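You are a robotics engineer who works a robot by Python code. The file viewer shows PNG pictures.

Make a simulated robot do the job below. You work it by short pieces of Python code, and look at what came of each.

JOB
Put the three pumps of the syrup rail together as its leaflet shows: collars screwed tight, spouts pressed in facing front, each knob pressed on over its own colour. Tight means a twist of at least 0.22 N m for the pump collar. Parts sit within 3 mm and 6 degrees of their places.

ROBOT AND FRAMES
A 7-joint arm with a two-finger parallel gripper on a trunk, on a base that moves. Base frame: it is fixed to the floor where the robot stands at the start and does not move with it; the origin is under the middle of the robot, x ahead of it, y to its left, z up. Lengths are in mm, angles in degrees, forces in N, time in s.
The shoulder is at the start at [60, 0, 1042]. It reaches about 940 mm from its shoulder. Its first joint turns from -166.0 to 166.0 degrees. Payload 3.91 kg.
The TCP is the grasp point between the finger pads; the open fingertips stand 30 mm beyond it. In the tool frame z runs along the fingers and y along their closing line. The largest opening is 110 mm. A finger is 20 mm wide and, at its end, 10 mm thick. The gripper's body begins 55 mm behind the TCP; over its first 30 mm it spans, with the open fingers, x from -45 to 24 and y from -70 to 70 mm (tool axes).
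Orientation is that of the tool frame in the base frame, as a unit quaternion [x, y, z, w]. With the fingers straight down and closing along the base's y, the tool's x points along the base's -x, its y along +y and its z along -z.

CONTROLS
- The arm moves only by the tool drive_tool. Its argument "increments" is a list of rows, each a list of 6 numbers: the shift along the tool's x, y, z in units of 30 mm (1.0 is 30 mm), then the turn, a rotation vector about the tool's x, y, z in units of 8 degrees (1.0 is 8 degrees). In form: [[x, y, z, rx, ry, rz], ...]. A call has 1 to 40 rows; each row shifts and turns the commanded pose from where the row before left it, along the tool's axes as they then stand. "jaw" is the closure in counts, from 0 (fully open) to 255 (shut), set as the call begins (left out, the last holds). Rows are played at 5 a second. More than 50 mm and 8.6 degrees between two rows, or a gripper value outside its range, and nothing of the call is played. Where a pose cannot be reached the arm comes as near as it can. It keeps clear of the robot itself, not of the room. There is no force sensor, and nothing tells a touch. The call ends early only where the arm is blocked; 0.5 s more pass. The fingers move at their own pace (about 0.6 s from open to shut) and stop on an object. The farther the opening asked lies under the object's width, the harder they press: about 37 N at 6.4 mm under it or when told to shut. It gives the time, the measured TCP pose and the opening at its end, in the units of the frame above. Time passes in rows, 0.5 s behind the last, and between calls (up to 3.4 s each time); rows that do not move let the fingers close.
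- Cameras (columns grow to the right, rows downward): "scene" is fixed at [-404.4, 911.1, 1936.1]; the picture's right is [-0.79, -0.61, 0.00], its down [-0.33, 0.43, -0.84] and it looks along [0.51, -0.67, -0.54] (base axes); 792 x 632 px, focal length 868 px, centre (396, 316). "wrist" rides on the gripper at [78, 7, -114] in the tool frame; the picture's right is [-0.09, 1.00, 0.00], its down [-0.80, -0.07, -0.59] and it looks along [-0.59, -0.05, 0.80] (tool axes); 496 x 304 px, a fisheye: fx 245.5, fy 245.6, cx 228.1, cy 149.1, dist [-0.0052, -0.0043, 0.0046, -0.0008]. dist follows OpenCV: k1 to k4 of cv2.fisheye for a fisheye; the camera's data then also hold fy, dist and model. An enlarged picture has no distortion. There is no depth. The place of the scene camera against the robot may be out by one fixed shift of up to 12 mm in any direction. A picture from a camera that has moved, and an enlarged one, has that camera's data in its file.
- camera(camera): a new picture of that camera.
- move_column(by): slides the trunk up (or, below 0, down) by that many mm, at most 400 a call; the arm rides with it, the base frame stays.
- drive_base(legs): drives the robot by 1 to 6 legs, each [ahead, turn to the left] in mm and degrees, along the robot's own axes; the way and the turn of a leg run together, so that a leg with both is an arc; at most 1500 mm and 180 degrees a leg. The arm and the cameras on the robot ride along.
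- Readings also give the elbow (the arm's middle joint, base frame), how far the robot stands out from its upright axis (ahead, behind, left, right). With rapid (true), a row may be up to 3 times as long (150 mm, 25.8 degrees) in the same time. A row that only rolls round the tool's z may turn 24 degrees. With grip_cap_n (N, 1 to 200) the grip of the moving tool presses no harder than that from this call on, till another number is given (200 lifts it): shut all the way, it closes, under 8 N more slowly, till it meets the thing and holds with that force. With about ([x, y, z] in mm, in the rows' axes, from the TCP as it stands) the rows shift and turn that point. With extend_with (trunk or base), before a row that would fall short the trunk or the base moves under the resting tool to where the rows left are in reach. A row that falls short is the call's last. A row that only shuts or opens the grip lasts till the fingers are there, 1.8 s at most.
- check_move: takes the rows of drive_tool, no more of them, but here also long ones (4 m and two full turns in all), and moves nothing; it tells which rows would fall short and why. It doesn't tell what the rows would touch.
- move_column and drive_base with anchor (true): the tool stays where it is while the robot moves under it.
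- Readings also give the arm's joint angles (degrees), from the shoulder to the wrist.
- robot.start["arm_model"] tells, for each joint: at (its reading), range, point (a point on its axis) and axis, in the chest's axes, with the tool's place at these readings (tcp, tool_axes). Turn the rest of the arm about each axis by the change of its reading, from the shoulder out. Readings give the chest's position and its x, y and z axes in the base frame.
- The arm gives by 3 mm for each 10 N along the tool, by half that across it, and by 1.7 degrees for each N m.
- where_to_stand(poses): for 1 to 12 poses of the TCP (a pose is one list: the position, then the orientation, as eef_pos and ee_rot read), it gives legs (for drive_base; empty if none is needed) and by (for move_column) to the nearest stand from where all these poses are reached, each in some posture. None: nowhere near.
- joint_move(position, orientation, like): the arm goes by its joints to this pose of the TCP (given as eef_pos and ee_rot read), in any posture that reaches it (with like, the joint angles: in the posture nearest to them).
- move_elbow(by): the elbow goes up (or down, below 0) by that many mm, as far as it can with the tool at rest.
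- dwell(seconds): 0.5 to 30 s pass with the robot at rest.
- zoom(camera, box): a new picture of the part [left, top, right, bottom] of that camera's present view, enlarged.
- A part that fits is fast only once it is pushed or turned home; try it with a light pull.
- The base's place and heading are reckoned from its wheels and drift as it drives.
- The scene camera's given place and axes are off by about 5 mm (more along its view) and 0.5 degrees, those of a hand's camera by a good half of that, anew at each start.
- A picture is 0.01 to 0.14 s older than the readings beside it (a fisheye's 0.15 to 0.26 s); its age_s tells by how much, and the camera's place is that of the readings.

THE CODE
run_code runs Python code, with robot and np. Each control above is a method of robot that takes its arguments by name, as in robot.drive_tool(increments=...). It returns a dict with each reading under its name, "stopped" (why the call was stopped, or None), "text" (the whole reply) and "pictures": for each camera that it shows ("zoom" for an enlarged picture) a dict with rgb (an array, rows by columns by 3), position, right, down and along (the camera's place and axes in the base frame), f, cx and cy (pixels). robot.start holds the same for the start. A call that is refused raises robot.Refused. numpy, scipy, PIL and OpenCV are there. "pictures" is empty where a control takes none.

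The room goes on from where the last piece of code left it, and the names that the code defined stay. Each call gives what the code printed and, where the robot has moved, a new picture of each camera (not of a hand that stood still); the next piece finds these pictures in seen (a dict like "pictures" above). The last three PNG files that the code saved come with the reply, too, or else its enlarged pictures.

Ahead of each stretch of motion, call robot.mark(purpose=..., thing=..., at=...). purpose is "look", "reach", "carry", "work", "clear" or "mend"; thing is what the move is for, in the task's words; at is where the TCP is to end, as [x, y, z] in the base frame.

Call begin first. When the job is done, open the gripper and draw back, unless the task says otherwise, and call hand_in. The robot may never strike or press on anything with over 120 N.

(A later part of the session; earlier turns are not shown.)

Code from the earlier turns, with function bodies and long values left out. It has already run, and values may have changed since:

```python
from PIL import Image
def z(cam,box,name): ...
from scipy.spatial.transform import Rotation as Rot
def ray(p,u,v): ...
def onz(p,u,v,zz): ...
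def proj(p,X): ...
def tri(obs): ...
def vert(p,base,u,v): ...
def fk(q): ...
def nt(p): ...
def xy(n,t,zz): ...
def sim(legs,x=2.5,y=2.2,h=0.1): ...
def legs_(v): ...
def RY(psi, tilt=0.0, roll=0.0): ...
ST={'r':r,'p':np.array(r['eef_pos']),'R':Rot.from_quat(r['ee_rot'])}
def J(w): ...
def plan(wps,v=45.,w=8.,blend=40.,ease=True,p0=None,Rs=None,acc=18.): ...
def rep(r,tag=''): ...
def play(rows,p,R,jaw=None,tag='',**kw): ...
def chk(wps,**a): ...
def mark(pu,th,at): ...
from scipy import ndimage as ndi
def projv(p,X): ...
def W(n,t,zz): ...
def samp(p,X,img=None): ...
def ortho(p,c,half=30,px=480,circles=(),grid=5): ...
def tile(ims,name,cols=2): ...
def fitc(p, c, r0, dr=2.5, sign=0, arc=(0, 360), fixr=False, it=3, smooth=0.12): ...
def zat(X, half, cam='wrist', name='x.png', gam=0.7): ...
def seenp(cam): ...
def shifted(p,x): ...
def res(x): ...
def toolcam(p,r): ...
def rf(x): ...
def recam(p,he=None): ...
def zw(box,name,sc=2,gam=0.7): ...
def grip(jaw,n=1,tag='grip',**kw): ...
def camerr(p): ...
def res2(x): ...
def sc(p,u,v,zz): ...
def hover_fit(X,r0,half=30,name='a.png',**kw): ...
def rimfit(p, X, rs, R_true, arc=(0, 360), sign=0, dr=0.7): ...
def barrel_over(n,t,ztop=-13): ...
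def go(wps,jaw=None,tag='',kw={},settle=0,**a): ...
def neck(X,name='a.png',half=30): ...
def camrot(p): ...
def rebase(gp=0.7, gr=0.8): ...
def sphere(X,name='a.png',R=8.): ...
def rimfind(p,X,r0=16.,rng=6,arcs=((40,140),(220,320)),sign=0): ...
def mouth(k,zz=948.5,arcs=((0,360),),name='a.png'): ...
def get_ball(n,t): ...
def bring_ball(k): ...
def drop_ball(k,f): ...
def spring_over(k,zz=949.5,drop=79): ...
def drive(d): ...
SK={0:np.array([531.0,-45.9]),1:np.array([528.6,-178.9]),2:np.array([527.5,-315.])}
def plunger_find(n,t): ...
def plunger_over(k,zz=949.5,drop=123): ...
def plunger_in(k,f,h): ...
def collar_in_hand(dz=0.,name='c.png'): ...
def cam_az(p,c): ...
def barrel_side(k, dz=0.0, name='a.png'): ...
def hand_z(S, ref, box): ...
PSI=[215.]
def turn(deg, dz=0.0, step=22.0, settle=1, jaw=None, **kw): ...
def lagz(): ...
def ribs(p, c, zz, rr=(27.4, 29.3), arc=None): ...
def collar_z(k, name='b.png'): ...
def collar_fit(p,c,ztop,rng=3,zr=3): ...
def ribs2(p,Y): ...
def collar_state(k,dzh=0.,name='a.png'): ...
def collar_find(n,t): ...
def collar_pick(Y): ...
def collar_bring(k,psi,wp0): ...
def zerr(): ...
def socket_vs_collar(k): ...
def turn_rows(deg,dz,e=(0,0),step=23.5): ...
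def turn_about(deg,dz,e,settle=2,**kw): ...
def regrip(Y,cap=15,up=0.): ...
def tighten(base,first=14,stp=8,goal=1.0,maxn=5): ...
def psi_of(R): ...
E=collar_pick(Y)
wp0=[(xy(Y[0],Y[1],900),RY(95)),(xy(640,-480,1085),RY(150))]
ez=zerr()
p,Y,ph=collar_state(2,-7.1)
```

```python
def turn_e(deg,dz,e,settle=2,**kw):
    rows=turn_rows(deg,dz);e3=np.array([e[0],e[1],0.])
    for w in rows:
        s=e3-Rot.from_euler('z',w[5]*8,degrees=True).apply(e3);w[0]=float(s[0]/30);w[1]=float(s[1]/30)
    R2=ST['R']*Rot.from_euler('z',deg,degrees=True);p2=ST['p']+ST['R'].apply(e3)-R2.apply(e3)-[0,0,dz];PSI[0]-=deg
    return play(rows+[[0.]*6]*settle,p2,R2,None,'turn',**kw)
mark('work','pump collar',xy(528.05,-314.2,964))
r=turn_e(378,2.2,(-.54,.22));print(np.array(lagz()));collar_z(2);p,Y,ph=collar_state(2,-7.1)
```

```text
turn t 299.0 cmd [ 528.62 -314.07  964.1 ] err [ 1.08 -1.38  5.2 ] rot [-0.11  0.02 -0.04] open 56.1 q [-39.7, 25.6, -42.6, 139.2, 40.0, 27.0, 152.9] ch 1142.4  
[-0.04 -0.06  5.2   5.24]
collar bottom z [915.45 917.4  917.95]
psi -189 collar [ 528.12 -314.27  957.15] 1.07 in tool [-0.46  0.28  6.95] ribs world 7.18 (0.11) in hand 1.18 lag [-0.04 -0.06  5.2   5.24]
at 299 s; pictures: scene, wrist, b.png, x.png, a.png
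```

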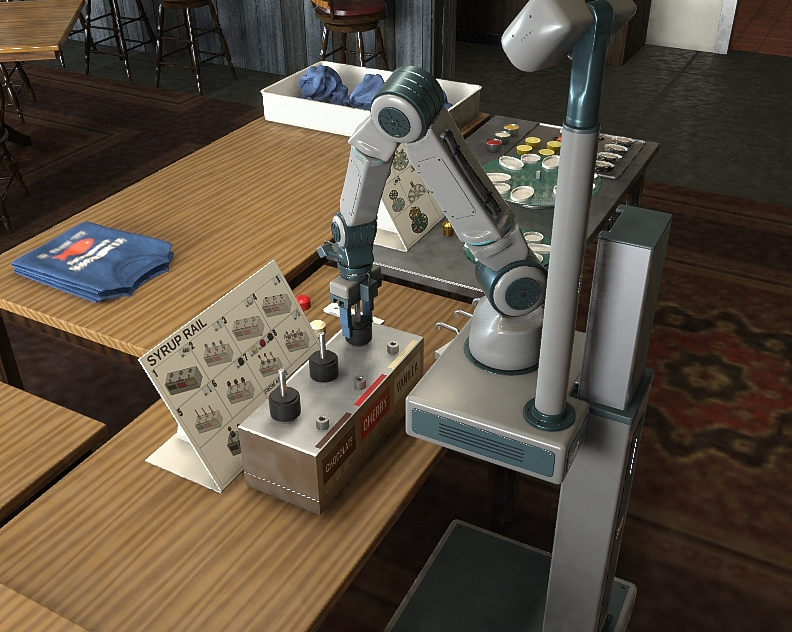

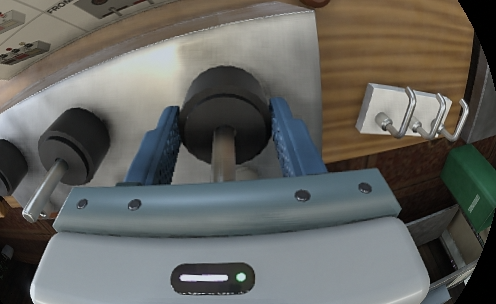

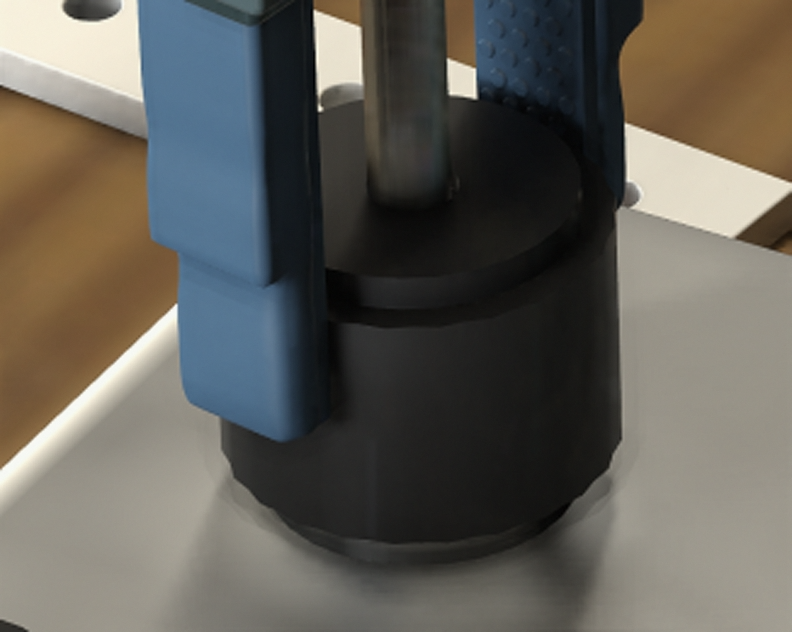

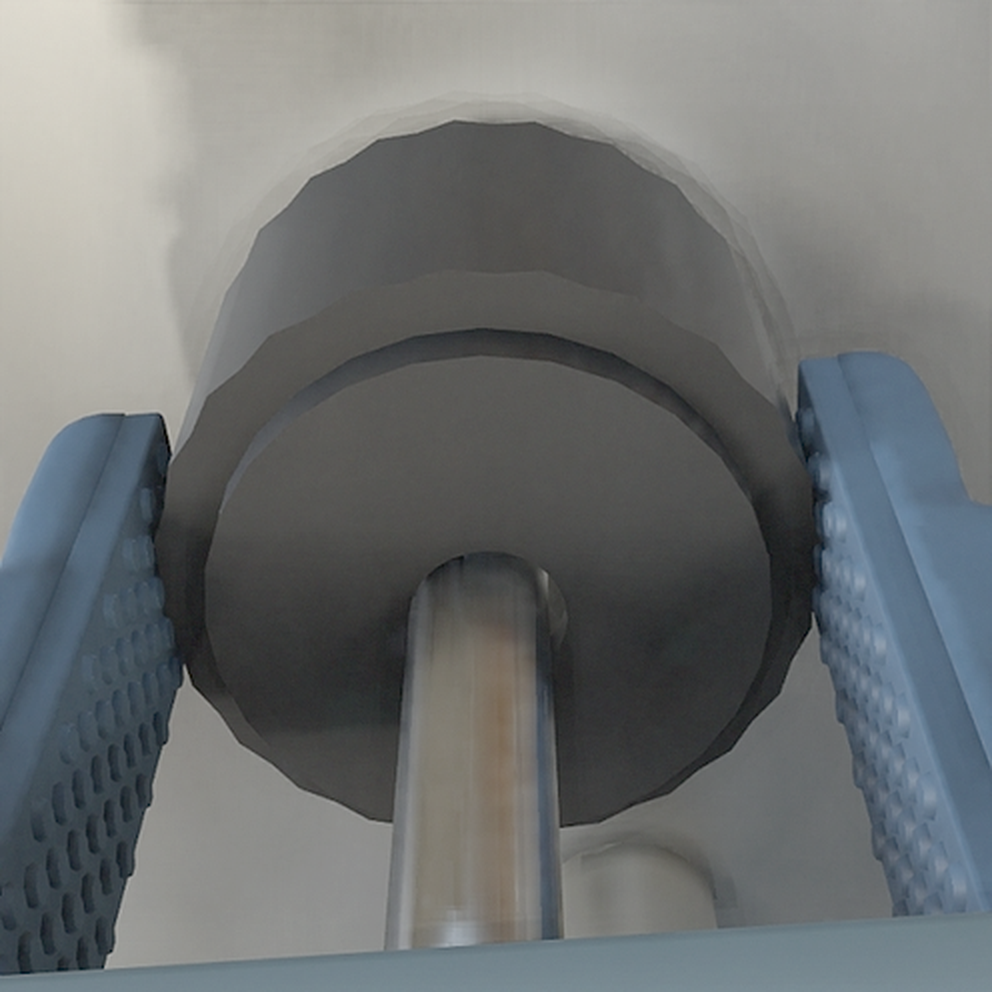

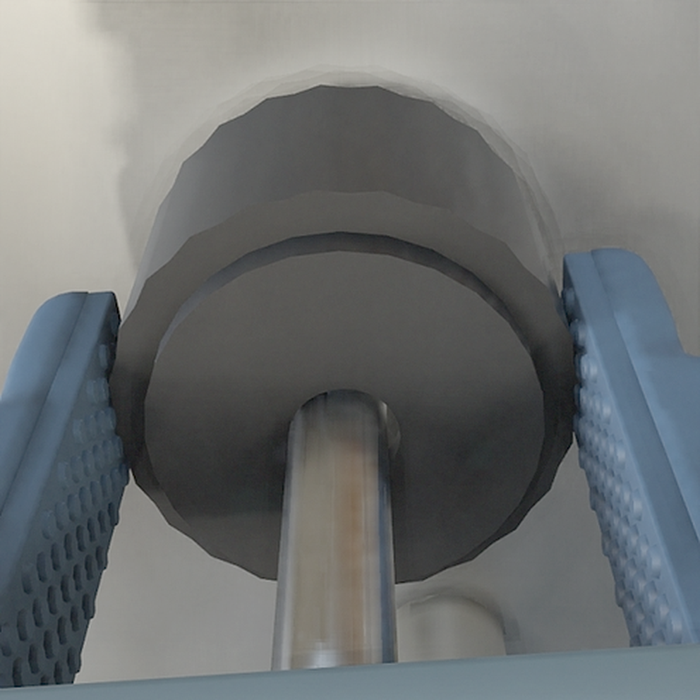

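```python
SPV=[zat((400,-610,815),130,name='s1.png',gam=.9)]
grip(J(70),grip_cap_n=200)
turn(-372,0,step=23.5,settle=2);p,Y,ph=collar_state(2,-5)
SPV.append(zat((400,-610,815),130,name='s2.png',gam=.9));KB=[zat((582,-437,780),40,name='s3.png',gam=.9)]
regrip(Y,14,up=3)
r=turn(372,3.1,step=23.5,settle=2);print(np.array(lagz()));collar_z(2);p,Y,ph=collar_state(2,-8.)
tile([Image.open('s1.png').resize((600,600)),Image.open('s2.png').resize((600,600)),Image.open('s3.png').resize((600,600))],'x.png',cols=3)
```

```text
grip t 299.6 cmd [ 528.62 -314.07  964.1 ] err [ 1.44 -0.43  2.1 ] rot [-0.11  0.02 -0.04] open 70.2 q [-39.3, 25.9, -42.2, 139.3, 40.4, 26.7, 152.5] ch 1142.3  
turn t 303.5 cmd [ 528.62 -314.07  964.1 ] err [1.72 0.03 2.5 ] rot [-0.23  0.01 -0.1 ] open 70.2 q [42.4, 29.1, 50.4, 139.3, -48.7, 30.4, -133.7] ch 1142.4  
psi 183 collar [ 528.62 -314.57  958.65] 1.07 in tool [-0.03  0.5   5.45] ribs world 8.02 (0.11) in hand 5.02 lag [-0.1  -0.02  2.5   1.42]
 t 304.8 cmd [ 528.62 -314.49  967.1 ] err [0.67 0.23 2.4 ] rot [-0.22  0.13 -0.21] open 57.3 q [43.3, 28.8, 51.3, 139.4, -47.7, 30.7, -134.5] ch 1142.4  
turn t 309.0 cmd [ 528.62 -314.49  964.  ] err [ 0.31 -0.73  3.1 ] rot [-0.08  0.24 -0.61] open 57.3 q [-40.1, 26.2, -43.2, 139.3, 41.5, 27.3, 151.9] ch 1142.2  
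[-0.61 -0.52  3.1   2.54]
collar bottom z [914.1  914.5  914.84]
psi -189 collar [ 529.02 -314.69  955.7 ] 1.07 in tool [0.43 0.13 8.3 ] ribs world 9.72 (0.11) in hand 3.72 lag [-0.61 -0.52  3.1   2.54]
at 309 s; pictures: scene, wrist, b.png, a.png, x.png
```

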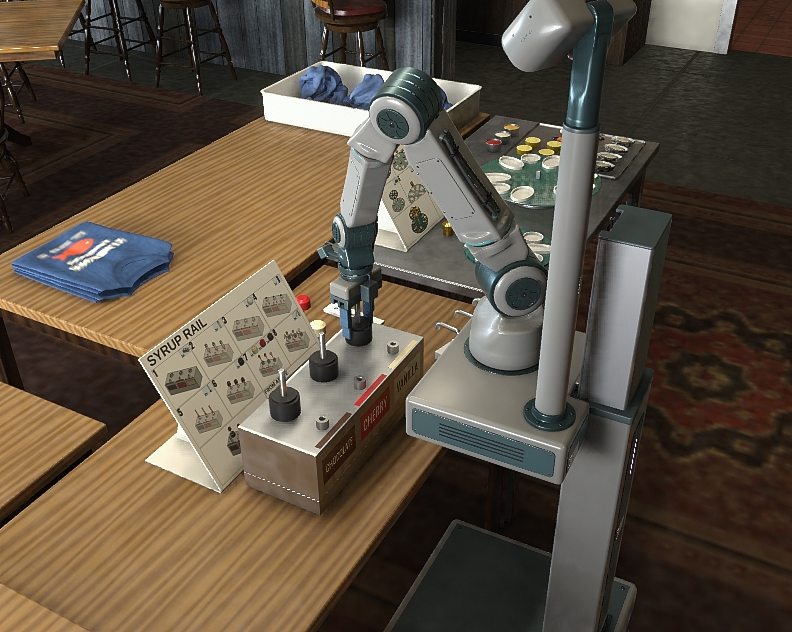

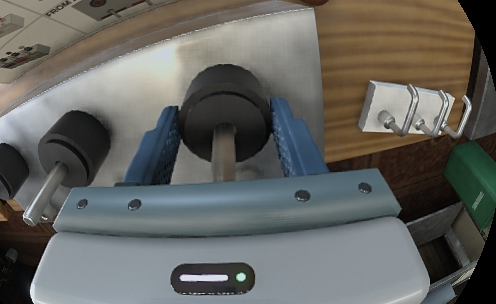

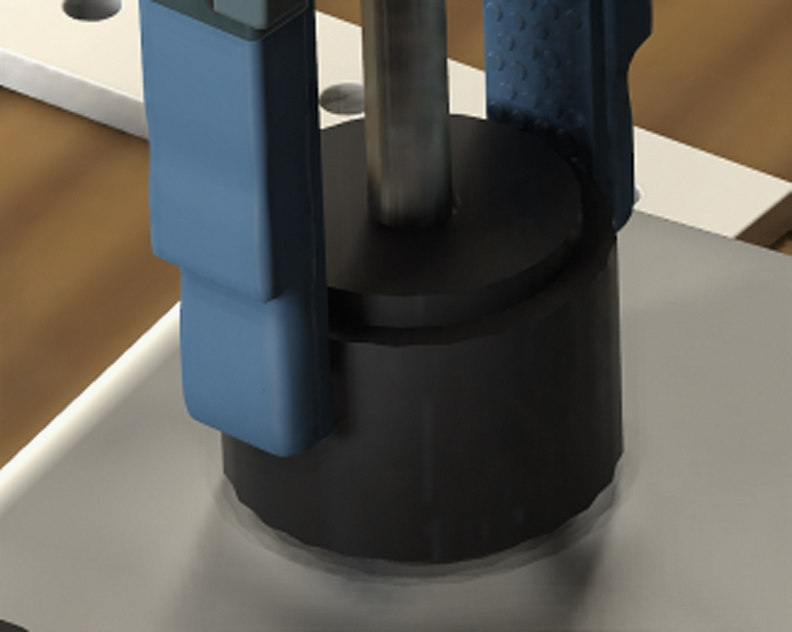

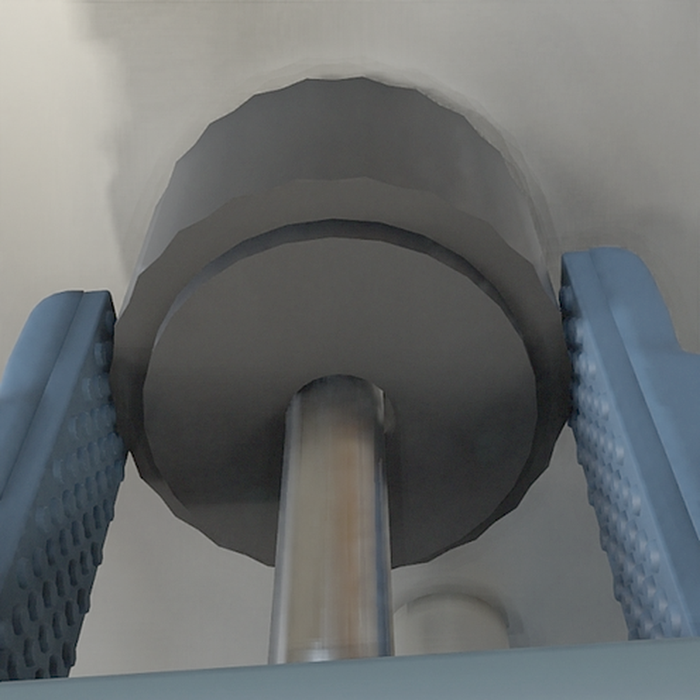

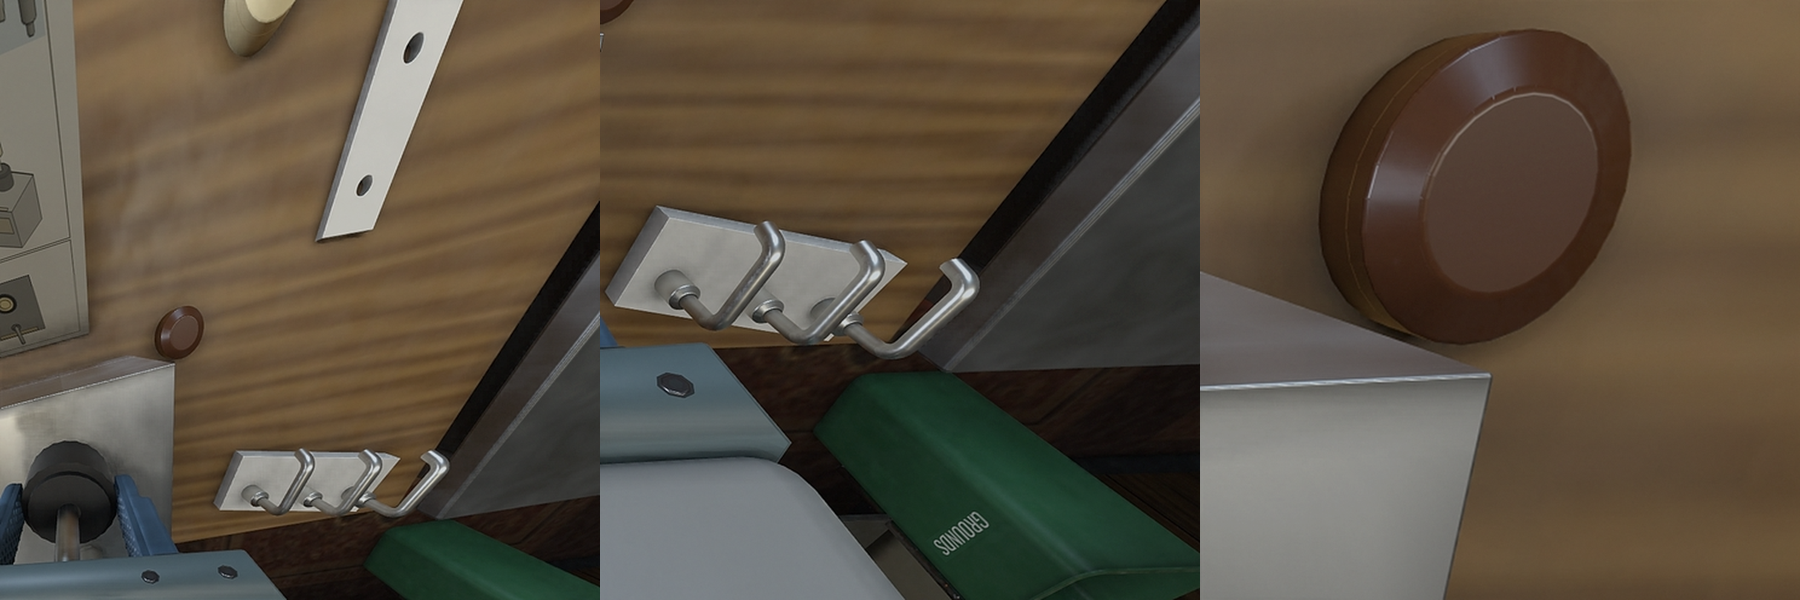

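```python
grip(J(70),grip_cap_n=200);print(np.array(lagz()))
turn(-374,0,step=23.5,settle=2);p,Y,ph=collar_state(2,-8.)
regrip(Y,18,up=0)
r=turn(331,2.75,step=23.5,settle=2);print(np.array(lagz()));collar_z(2);p,Y,ph=collar_state(2,-8.)
```

```text
grip t 309.5 cmd [ 528.62 -314.49  964.  ] err [ 1.94 -0.09  0.7 ] rot [-0.36 -0.06 -0.27] open 69.3 q [-40.3, 26.4, -43.1, 139.2, 41.4, 26.8, 151.8] ch 1142.2  
[-0.27 -0.15  0.7   1.56]
turn t 313.4 cmd [ 528.62 -314.49  964.  ] err [ 2.4  -0.98  2.5 ] rot [-0.11  0.23  0.09] open 69.3 q [43.9, 30.0, 51.9, 139.2, -49.7, 31.2, -135.2] ch 1141.9  
psi 185 collar [ 528.72 -313.19  956.15] 1.06 in tool [ 0.21 -1.29  7.85] ribs world 10.93 (0.11) in hand 5.93 lag [0.09 0.05 2.5  2.36]
 t 314.3 cmd [ 528.7  -313.39  964.  ] err [ 2.74 -1.34  2.3 ] rot [-0.11  0.23 -0.02] open 54.5 q [43.7, 30.0, 51.8, 139.3, -49.7, 31.1, -134.9] ch 1141.9  
turn t 318.0 cmd [ 528.7  -313.39  961.25] err [ 0.77 -0.4   2.75] rot [ 0.04  0.36 -0.32] open 53.9 q [-29.8, 23.5, -31.0, 139.3, 30.8, 23.6, 119.0] ch 1140.5  
[-0.32 -0.24  2.75  0.8 ]
collar bottom z [911.66 912.1  912.3 ]
psi -146 collar [ 528.9  -313.49  953.55] 1.06 in tool [0.11 0.19 7.7 ] ribs world 7.29 (0.11) in hand 3.29 lag [-0.32 -0.24  2.75  0.8 ]
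at 318 s; pictures: scene, wrist, b.png, x.png, a.png
```

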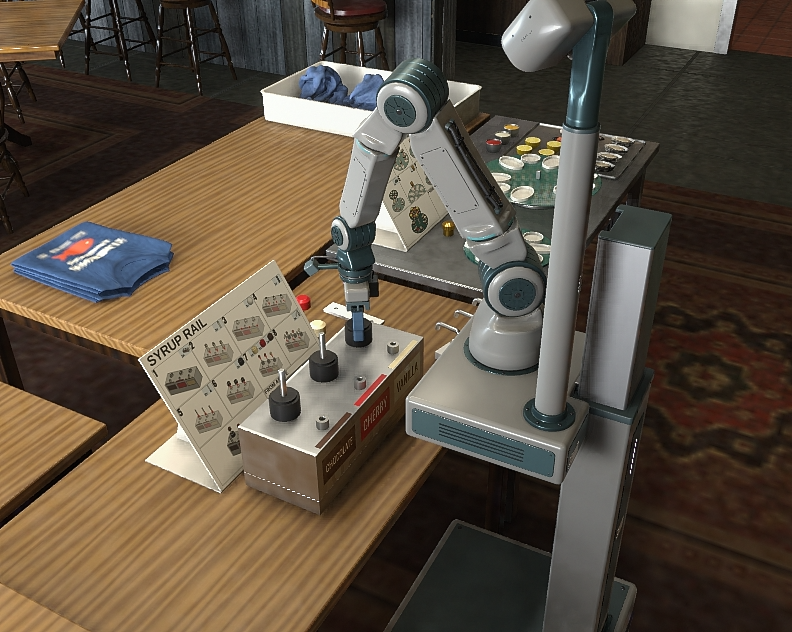

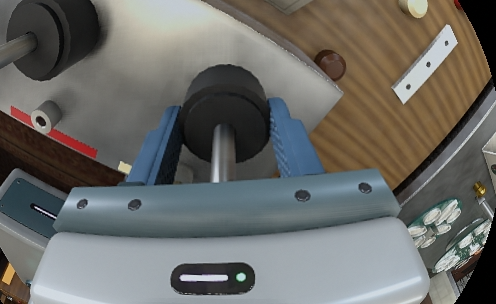

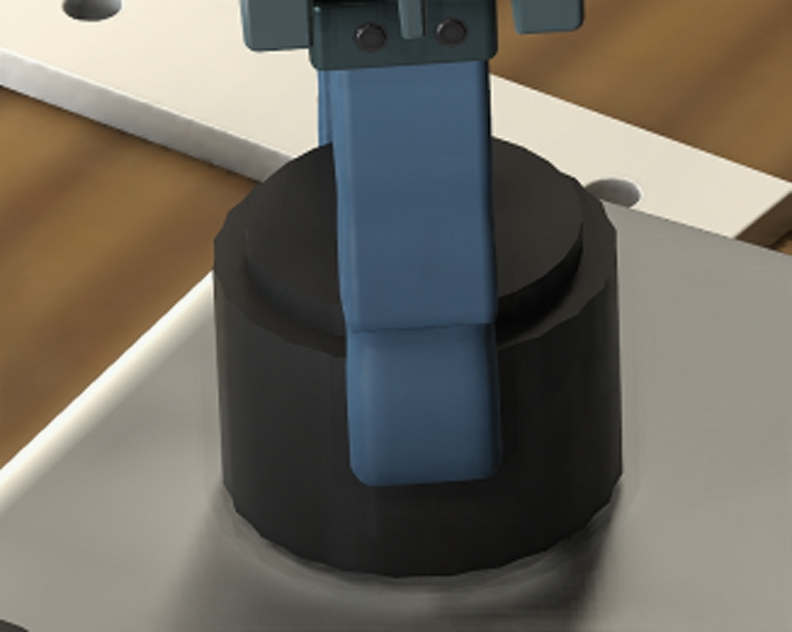

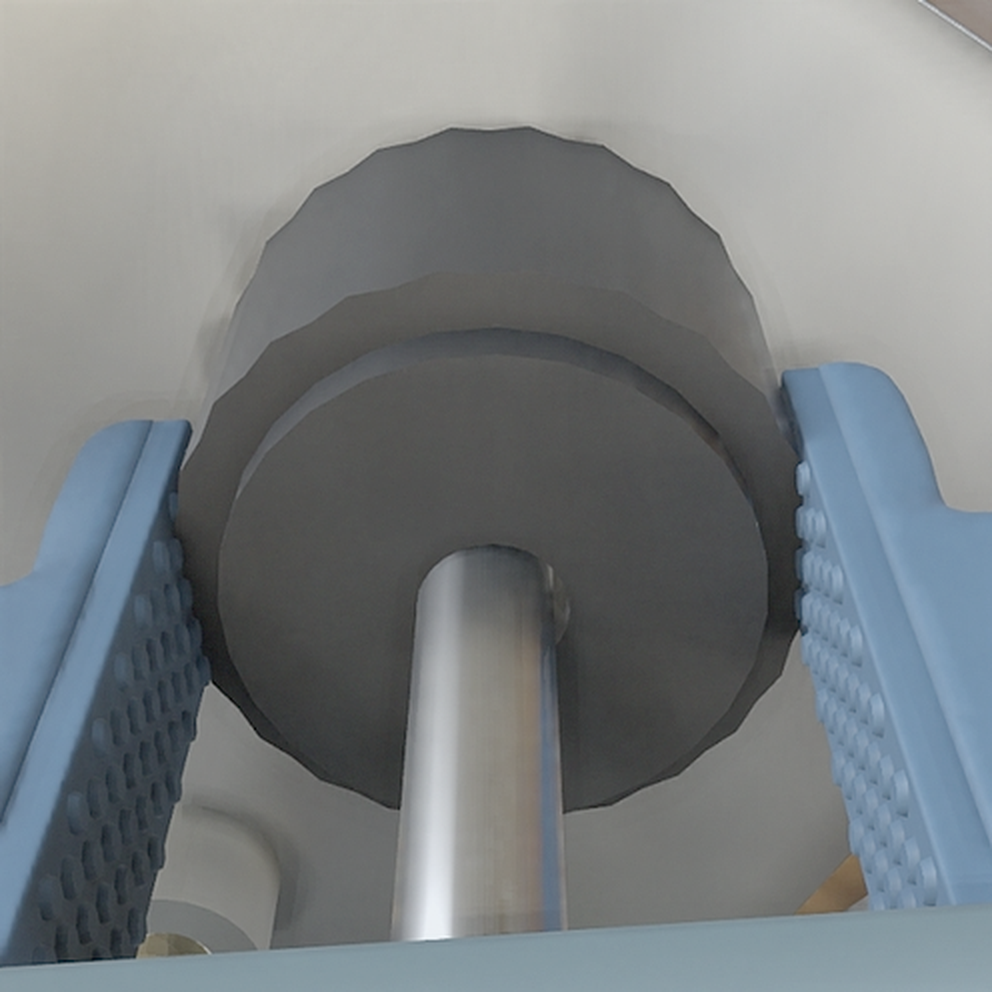

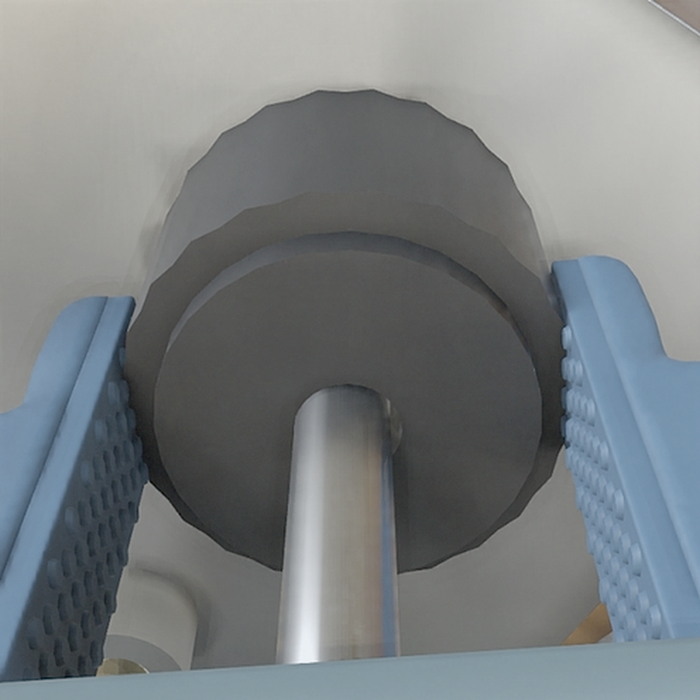

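```python
tighten(-.25,first=12,stp=7,goal=.95,maxn=4);p,Y,ph=collar_state(2,-7.7);collar_z(2)
```

```text
turn t 318.6 cmd [ 528.7  -313.39  961.17] err [ 0.83 -0.62  2.83] rot [0.19 0.37 0.77] open 53.9 q [-32.2, 24.1, -33.8, 139.4, 33.7, 24.3, 127.1] ch 1140.5  
   psi -158 lag [0.77 0.75 2.83 1.83] twist N m 0.59
psi -158 collar [ 528.9  -313.49  953.47] 1.06 in tool [0.15 0.17 7.7 ] ribs world 11.23 (0.11) in hand 4.23 lag [0.77 0.75 2.83 1.83]
collar bottom z [911.4  911.97 912.2 ]
at 319 s; pictures: scene, wrist, x.png, a.png, b.png
```

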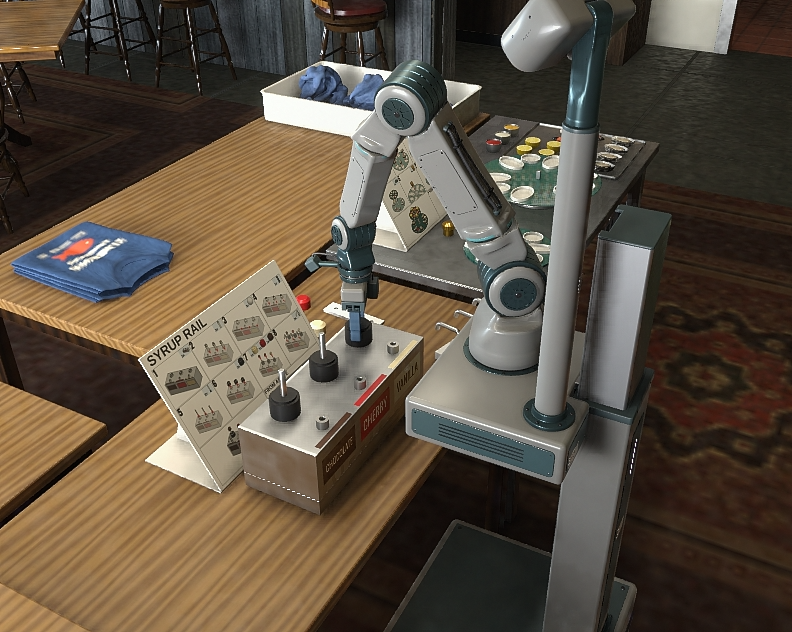

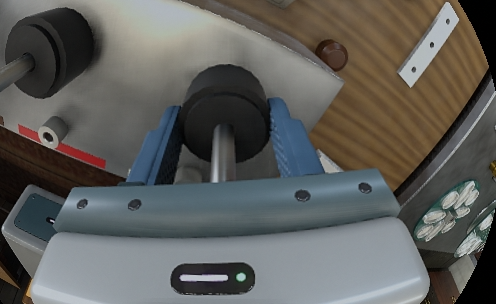

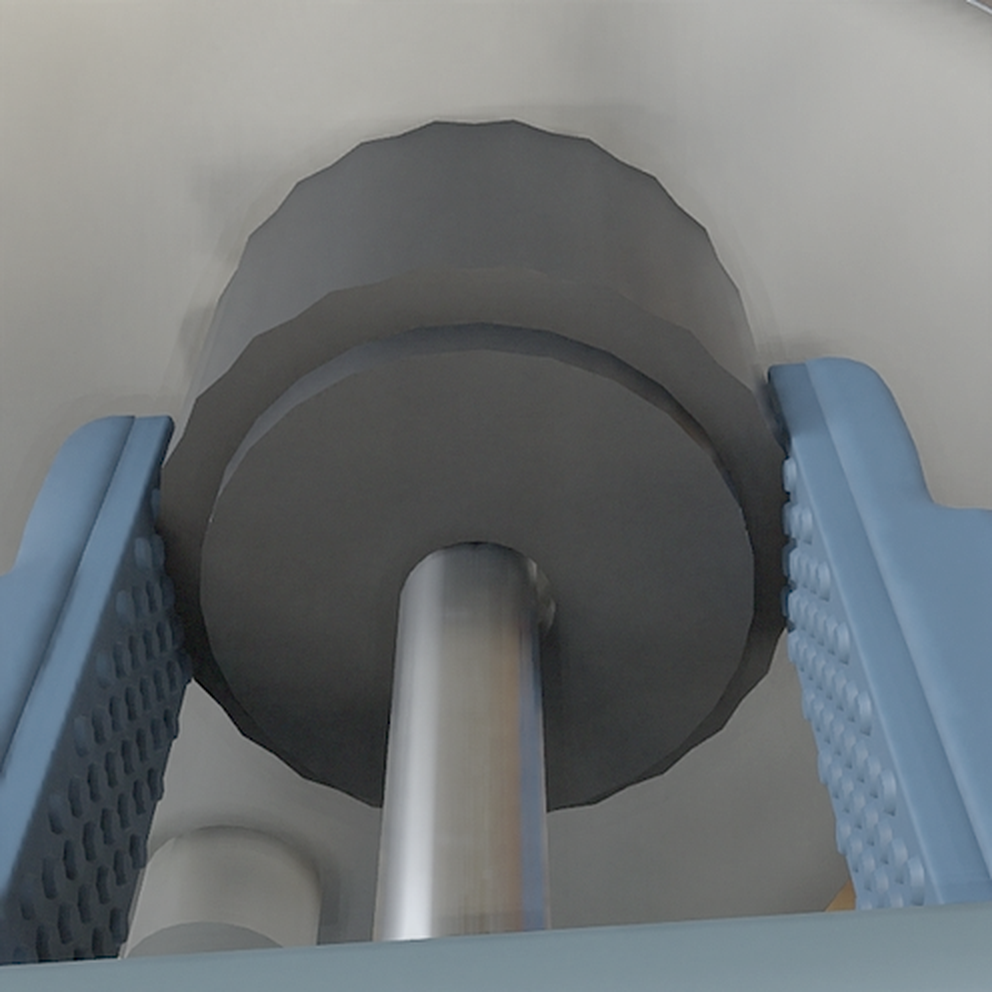

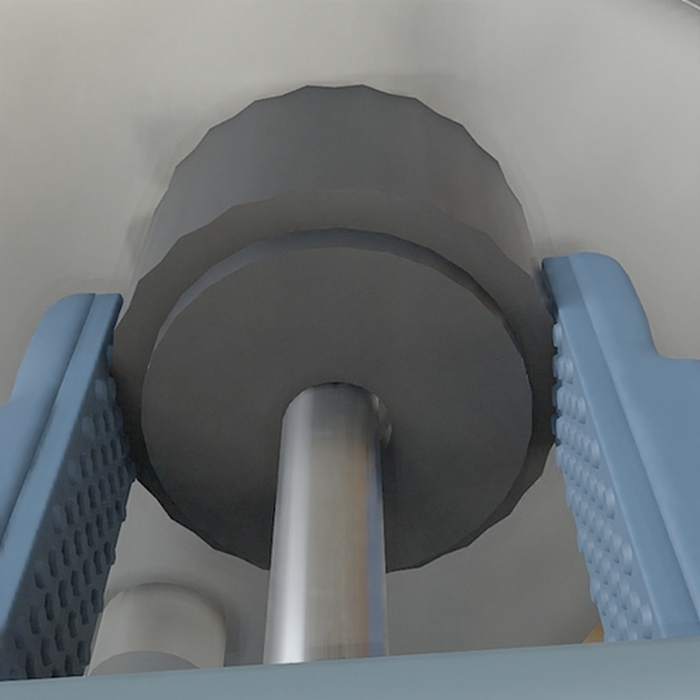

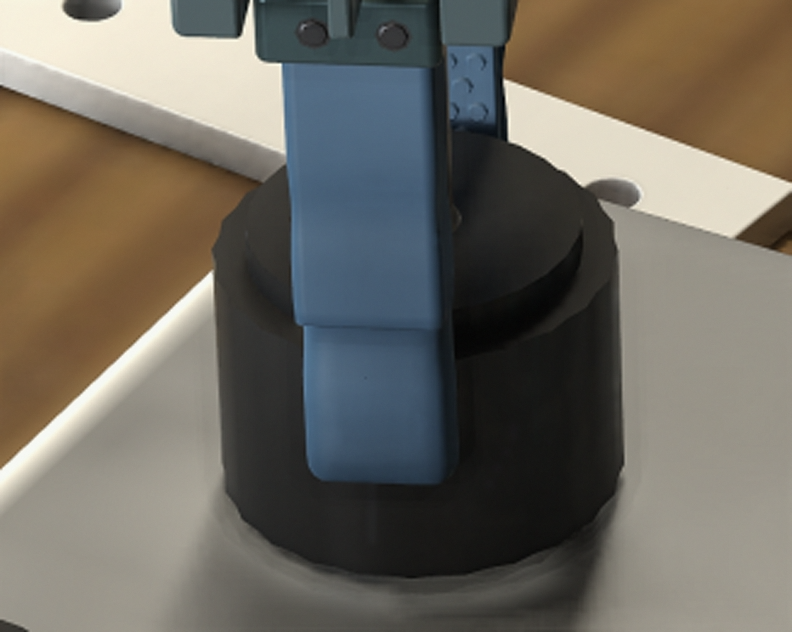

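```python
pk=zat((582,-437,776),34,name='s3.png',gam=.8);KB.append(pk)
c=nt(ST['p']);S=zat((c[0],c[1],c[2]+90),150,cam='scene',name='b.png')
print(nt(pk['position']),zerr())
tile([ortho(pk,(582,-437,zz),half=30,px=500,grid=4) for zz in (758,776,784)],'a.png',cols=3)
```

```text
[ 602.94 -291.86 1071.94] 2.3322805393236763
at 319 s; pictures: s3.png, b.png, a.png
```

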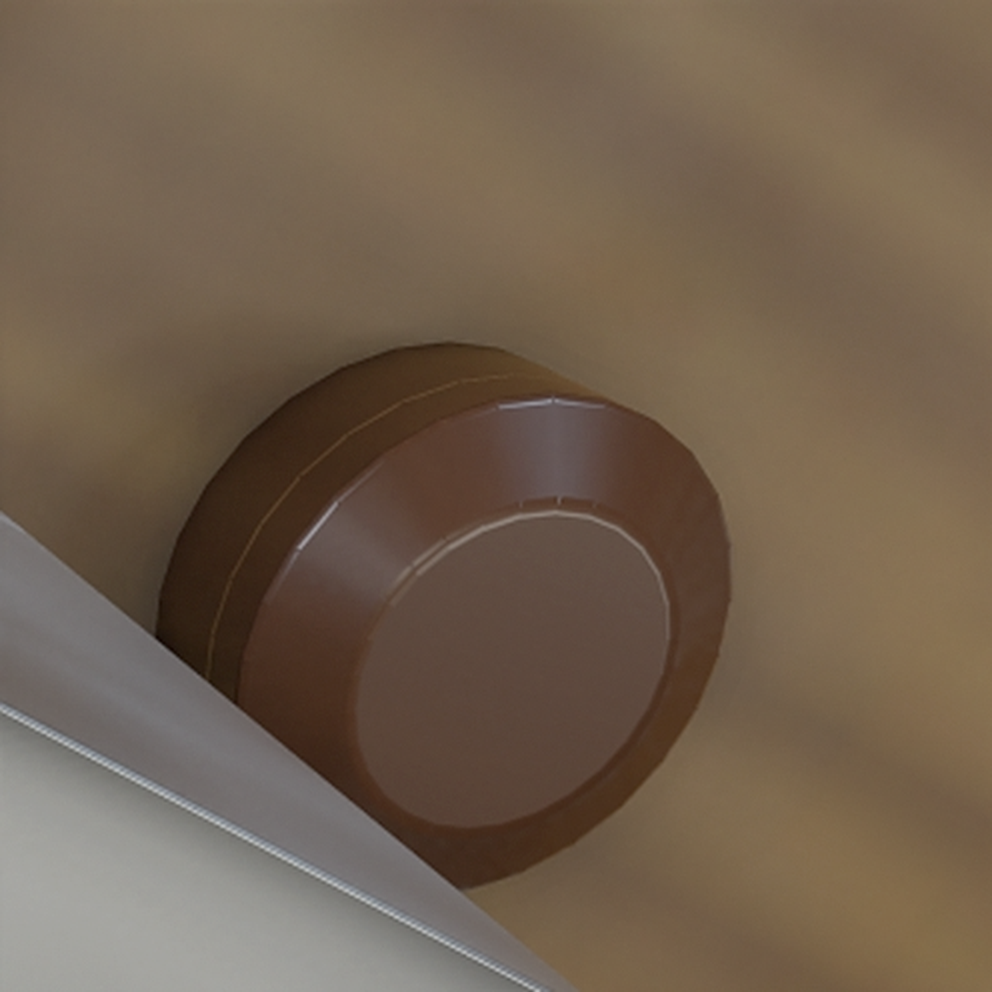

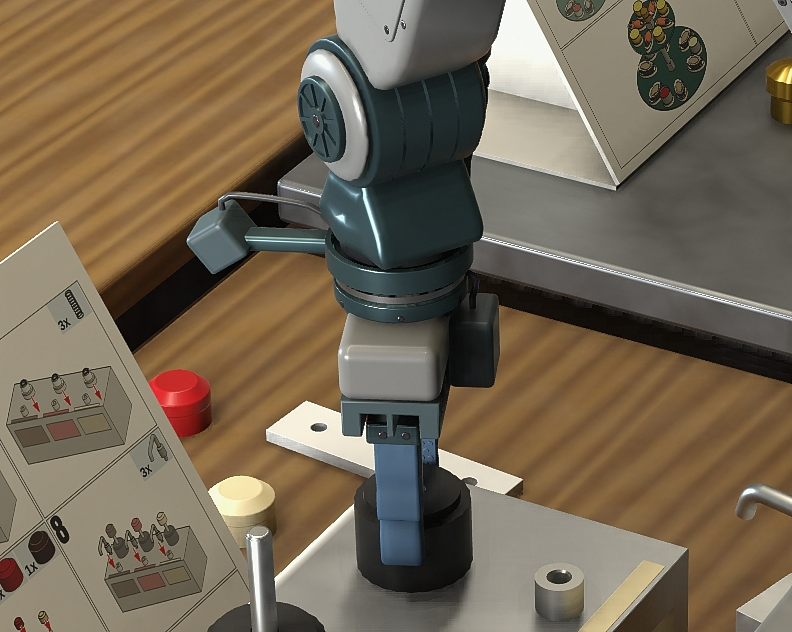

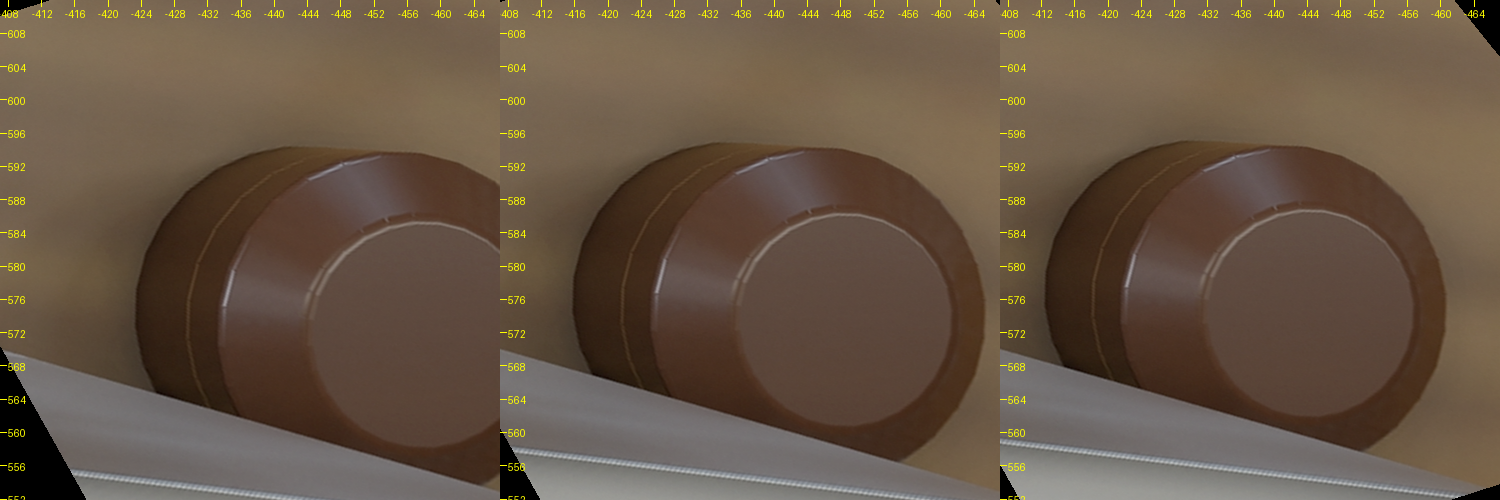

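```python
print(sc(S,240,490,788),sc(S,181,381,788))
KV=sc(S,240,490,788)[:2];c=nt(ST['p'])
wp=[(xy(c[0],c[1],1060),RY(-152)),(xy(640,-440,1060),RY(-80)),(xy(KV[0],KV[1],920),RY(-15)),(xy(KV[0],KV[1],840),RY(-10),18)]
rows,p2,q2=plan(wp,blend=35);t_=robot.check_move(increments=rows[:40])['text'];print(len(rows),t_);assert 'every row' in t_
mark('clear','pump collar',xy(c[0],c[1],1060))
grip(J(70),grip_cap_n=200);print(np.array(lagz()))
mark('reach','vanilla knob',xy(KV[0],KV[1],793))
r=go(wp,blend=35,settle=2);PSI[0]=-10
pk=zat((KV[0],KV[1],776),36,name='x.png',gam=1.)
tile([ortho(pk,(KV[0],KV[1],zz),half=30,px=500,grid=4) for zz in (758,780,786)],'a.png',cols=3)
```

```text
[ 747.35 -488.05  788.  ] [ 843.39 -573.52  788.  ]
26 every row is in reach
grip t 319.1 cmd [ 528.7  -313.39  961.17] err [ 1.42 -0.72  2.03] rot [-0.23 -0.02 -0.29] open 70.1 q [-33.0, 24.1, -34.4, 139.4, 33.7, 24.0, 128.4] ch 1140.5  
[-0.29 -0.35  2.03  2.31]
 t 324.9 cmd [ 747.35 -488.05  840.  ] err [ 0.08 -1.63  3.8 ] rot [ 0.02  0.11 -0.3 ] open 70.1 q [12.8, 57.0, -6.4, 89.2, 9.3, 34.5, -13.2] ch 1140.5
at 325 s; pictures: scene, wrist, x.png, a.png
```

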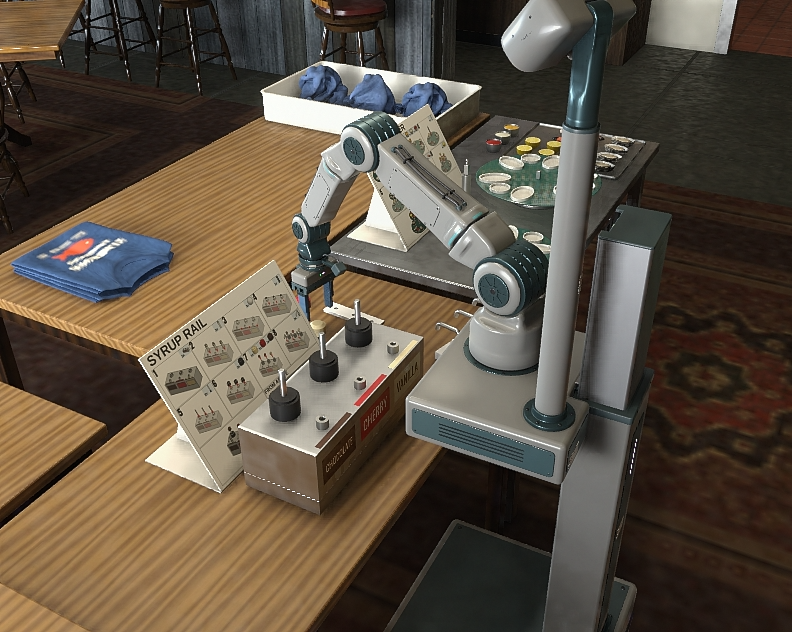

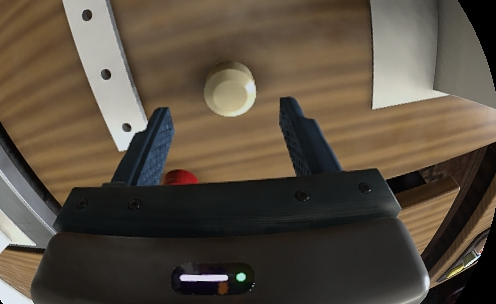

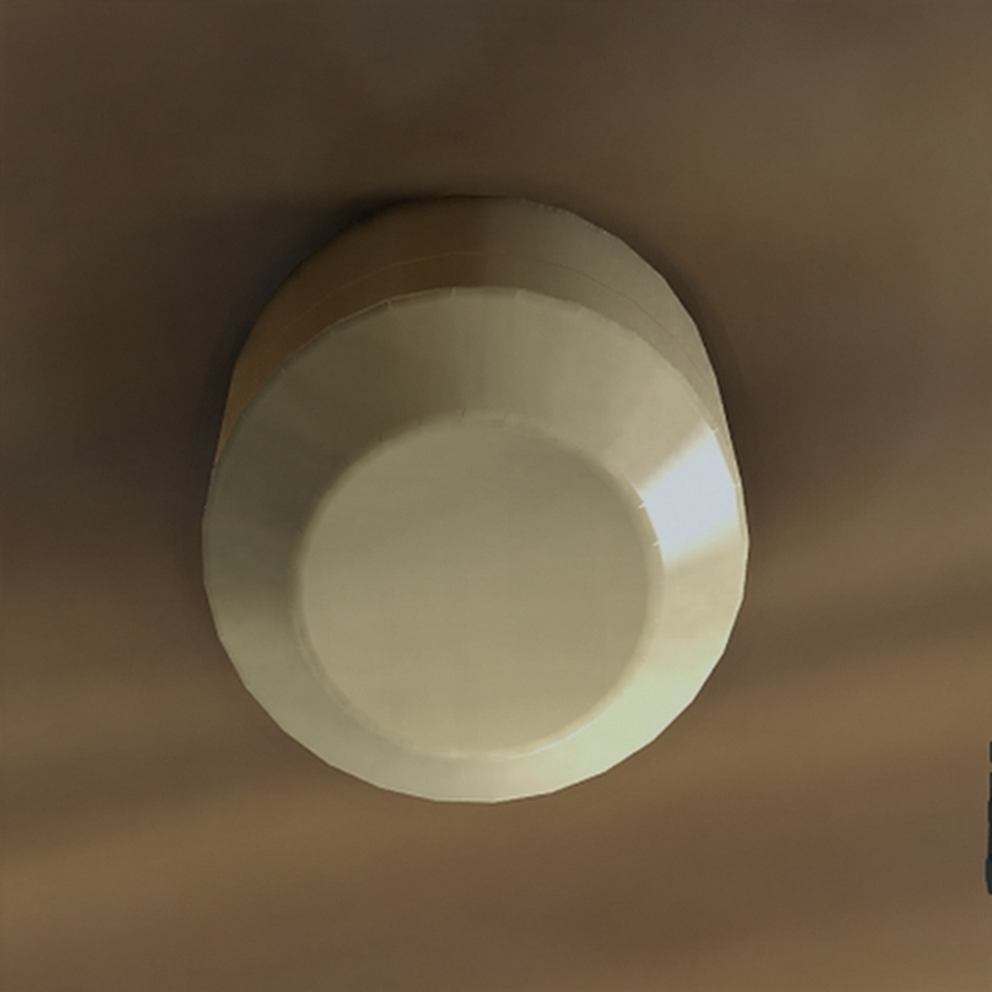

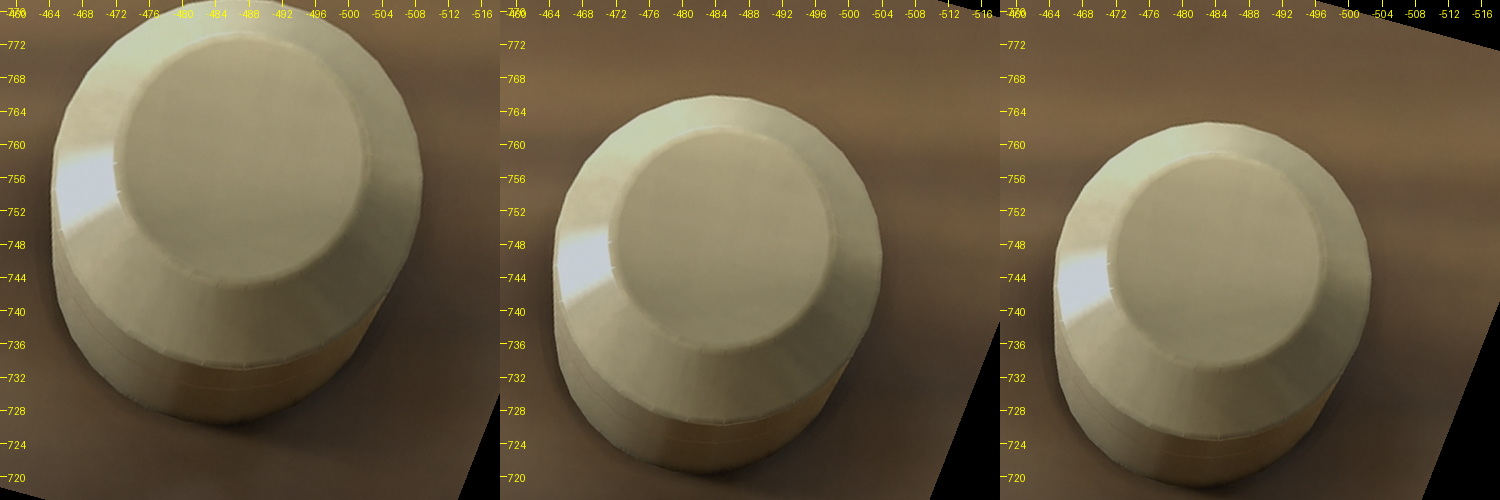

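```python
az=cam_az(pk,KV);cp=nt(pk['position']);ez=zerr();print(az,cp,ez)
f1=fitc(pk,(746.2,-484.3,780),19.7,dr=.8);print('shoulder@780',f1)
f0=fitc(pk,(746.3,-484.2,760-ez),19.8,dr=1.2,arc=(az-60,az+60));print('base',f0)
f2=fitc(pk,(746,-484.3,786),13.,dr=.8);print('top@786',f2)
for zz in (778,779,780,781,782):
    s=(cp[2]-zz)/(cp[2]-780);cc=cp[:2]+(f1[:2]-cp[:2])*s;R_=f1[2]*s
    fb=fitc(pk,(cc[0],cc[1],760-ez),R_,dr=1.2,arc=(az-60,az+60),fixr=True);print(zz,cc,R_,fb)
tile([ortho(pk,(746,-484,zz),half=26,px=500,grid=4,circles=[f[:3]]) for zz,f in ((760-ez,f0),(780,f1),(786,f2))],'a.png',cols=3)
```

```text
163.35685759364125 [ 674.17 -466.18  951.39] 4.232298077785401
shoulder@780 [ 746.08 -484.16   19.79    0.97]
base [ 746.81 -484.07   19.64    0.93]
top@786 [ 745.97 -483.68   12.8     0.7 ]
778 [ 746.91 -484.37] 20.024246768640882 [ 747.19 -484.26   20.02    0.92]
779 [ 746.5  -484.26] 19.908762931877174 [ 747.06 -484.22   19.91    0.93]
780 [ 746.08 -484.16] 19.793279095113462 [ 746.94 -484.16   19.79    0.93]
781 [ 745.66 -484.05] 19.677795258349754 [ 746.84 -484.09   19.68    0.95]
782 [ 745.24 -483.95] 19.562311421586042 [ 746.71 -484.04   19.56    0.93]
at 325 s; pictures: a.png
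```

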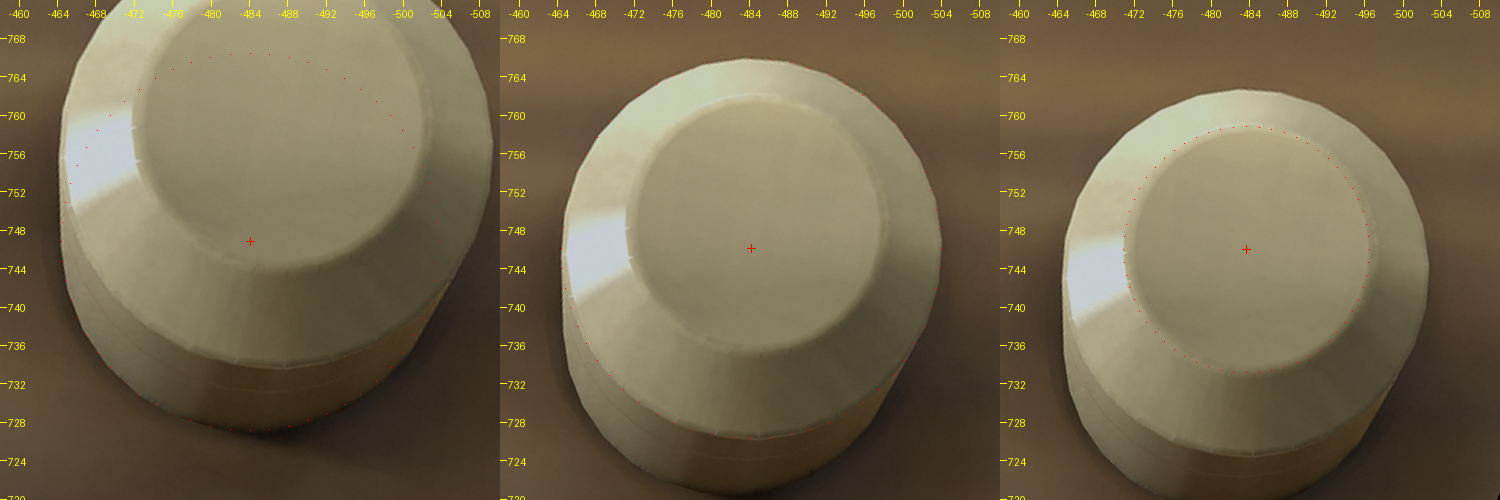

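```python
KR=19.9
def knob_fit(p,g,rng=3,zr=3):
    # g: guess of the centre of the shoulder circle
    az=cam_az(p,g);G=0
    for k in range(3):
        im=p['rgb'][...,k].astype(float);G=G+ndi.gaussian_filter(im,1.6,order=(0,1))**2+ndi.gaussian_filter(im,1.6,order=(1,0))**2
    G=ndi.gaussian_filter(np.minimum(np.sqrt(G/3),1.2),1.5);pts=[]
    for rr,dz,a0,a1 in((KR,0,-70,70),(KR,0,110,250),(KR,-22,-55,55)):
        a=np.radians(np.linspace(az+a0,az+a1,45));pts.append(np.c_[rr*np.cos(a),rr*np.sin(a),dz+0*a])
    pts=np.vstack(pts);best=np.array(g,float)
    for R_,Z_,s_ in((rng,zr,.3),(.4,.6,.07)):
        dn,dt,dz=np.meshgrid(np.arange(-R_,R_+.01,s_),np.arange(-R_,R_+.01,s_),np.arange(-Z_,Z_+.01,s_*1.5),indexing='ij')
        v=samp(p,W(best[0]+dn[...,None]+pts[:,0],best[1]+dt[...,None]+pts[:,1],best[2]+dz[...,None]+pts[:,2]),G).mean(-1);i=np.unravel_index(v.argmax(),v.shape);best=best+[dn[i],dt[i],dz[i]]
    return best,v.max()
def knob_see(g,rng=3,zr=3,name='a.png',gam=.9):
    p=zat((g[0],g[1],g[2]-6),36,name='x.png',gam=gam);K,s_=knob_fit(p,g,rng,zr);e=ST['R'].inv().apply(xy(*K)-ST['p'])
    tile([ortho(p,(K[0],K[1],K[2]+dz),half=27,px=500,grid=4,circles=[(K[0],K[1],KR)]) for dz in(0,-22)],name);print('knob',K,'%.2f'%s_,'in tool',e,'rel',K-nt(ST['p']));return p,K
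K,s_=knob_fit(pk,(746.5,-484.2,779));print(K,s_)
go([(xy(K[0],K[1],822),RY(-10)),(xy(K[0],K[1],K[2]+11.5),RY(-10))],v=16,blend=6,jaw=J(58))
r=grip(255,n=3);p,K2=knob_see(K)
```

```text
[ 747.19 -484.18  777.97] 1.151127701811177
 t 326.1 cmd [ 747.19 -484.18  789.47] err [ 0.87 -2.36  2.03] rot [ 0.02  0.11 -0.3 ] open 58.2 q [12.9, 63.1, -5.6, 86.9, 9.7, 30.7, -13.0] ch 1140.5  
grip t 327.1 cmd [ 747.19 -484.18  789.47] err [ 0.97 -2.37  2.03] rot [ 0.02  0.11 -0.3 ] open 38.1 q [12.9, 63.1, -5.6, 86.8, 9.7, 30.7, -13.0] ch 1140.5  
knob [ 747.58 -484.16  779.29] 1.13 in tool [-0.38  0.09 10.18] rel [  0.39   0.02 -10.18]
at 327 s; pictures: scene, wrist, x.png, a.png
```

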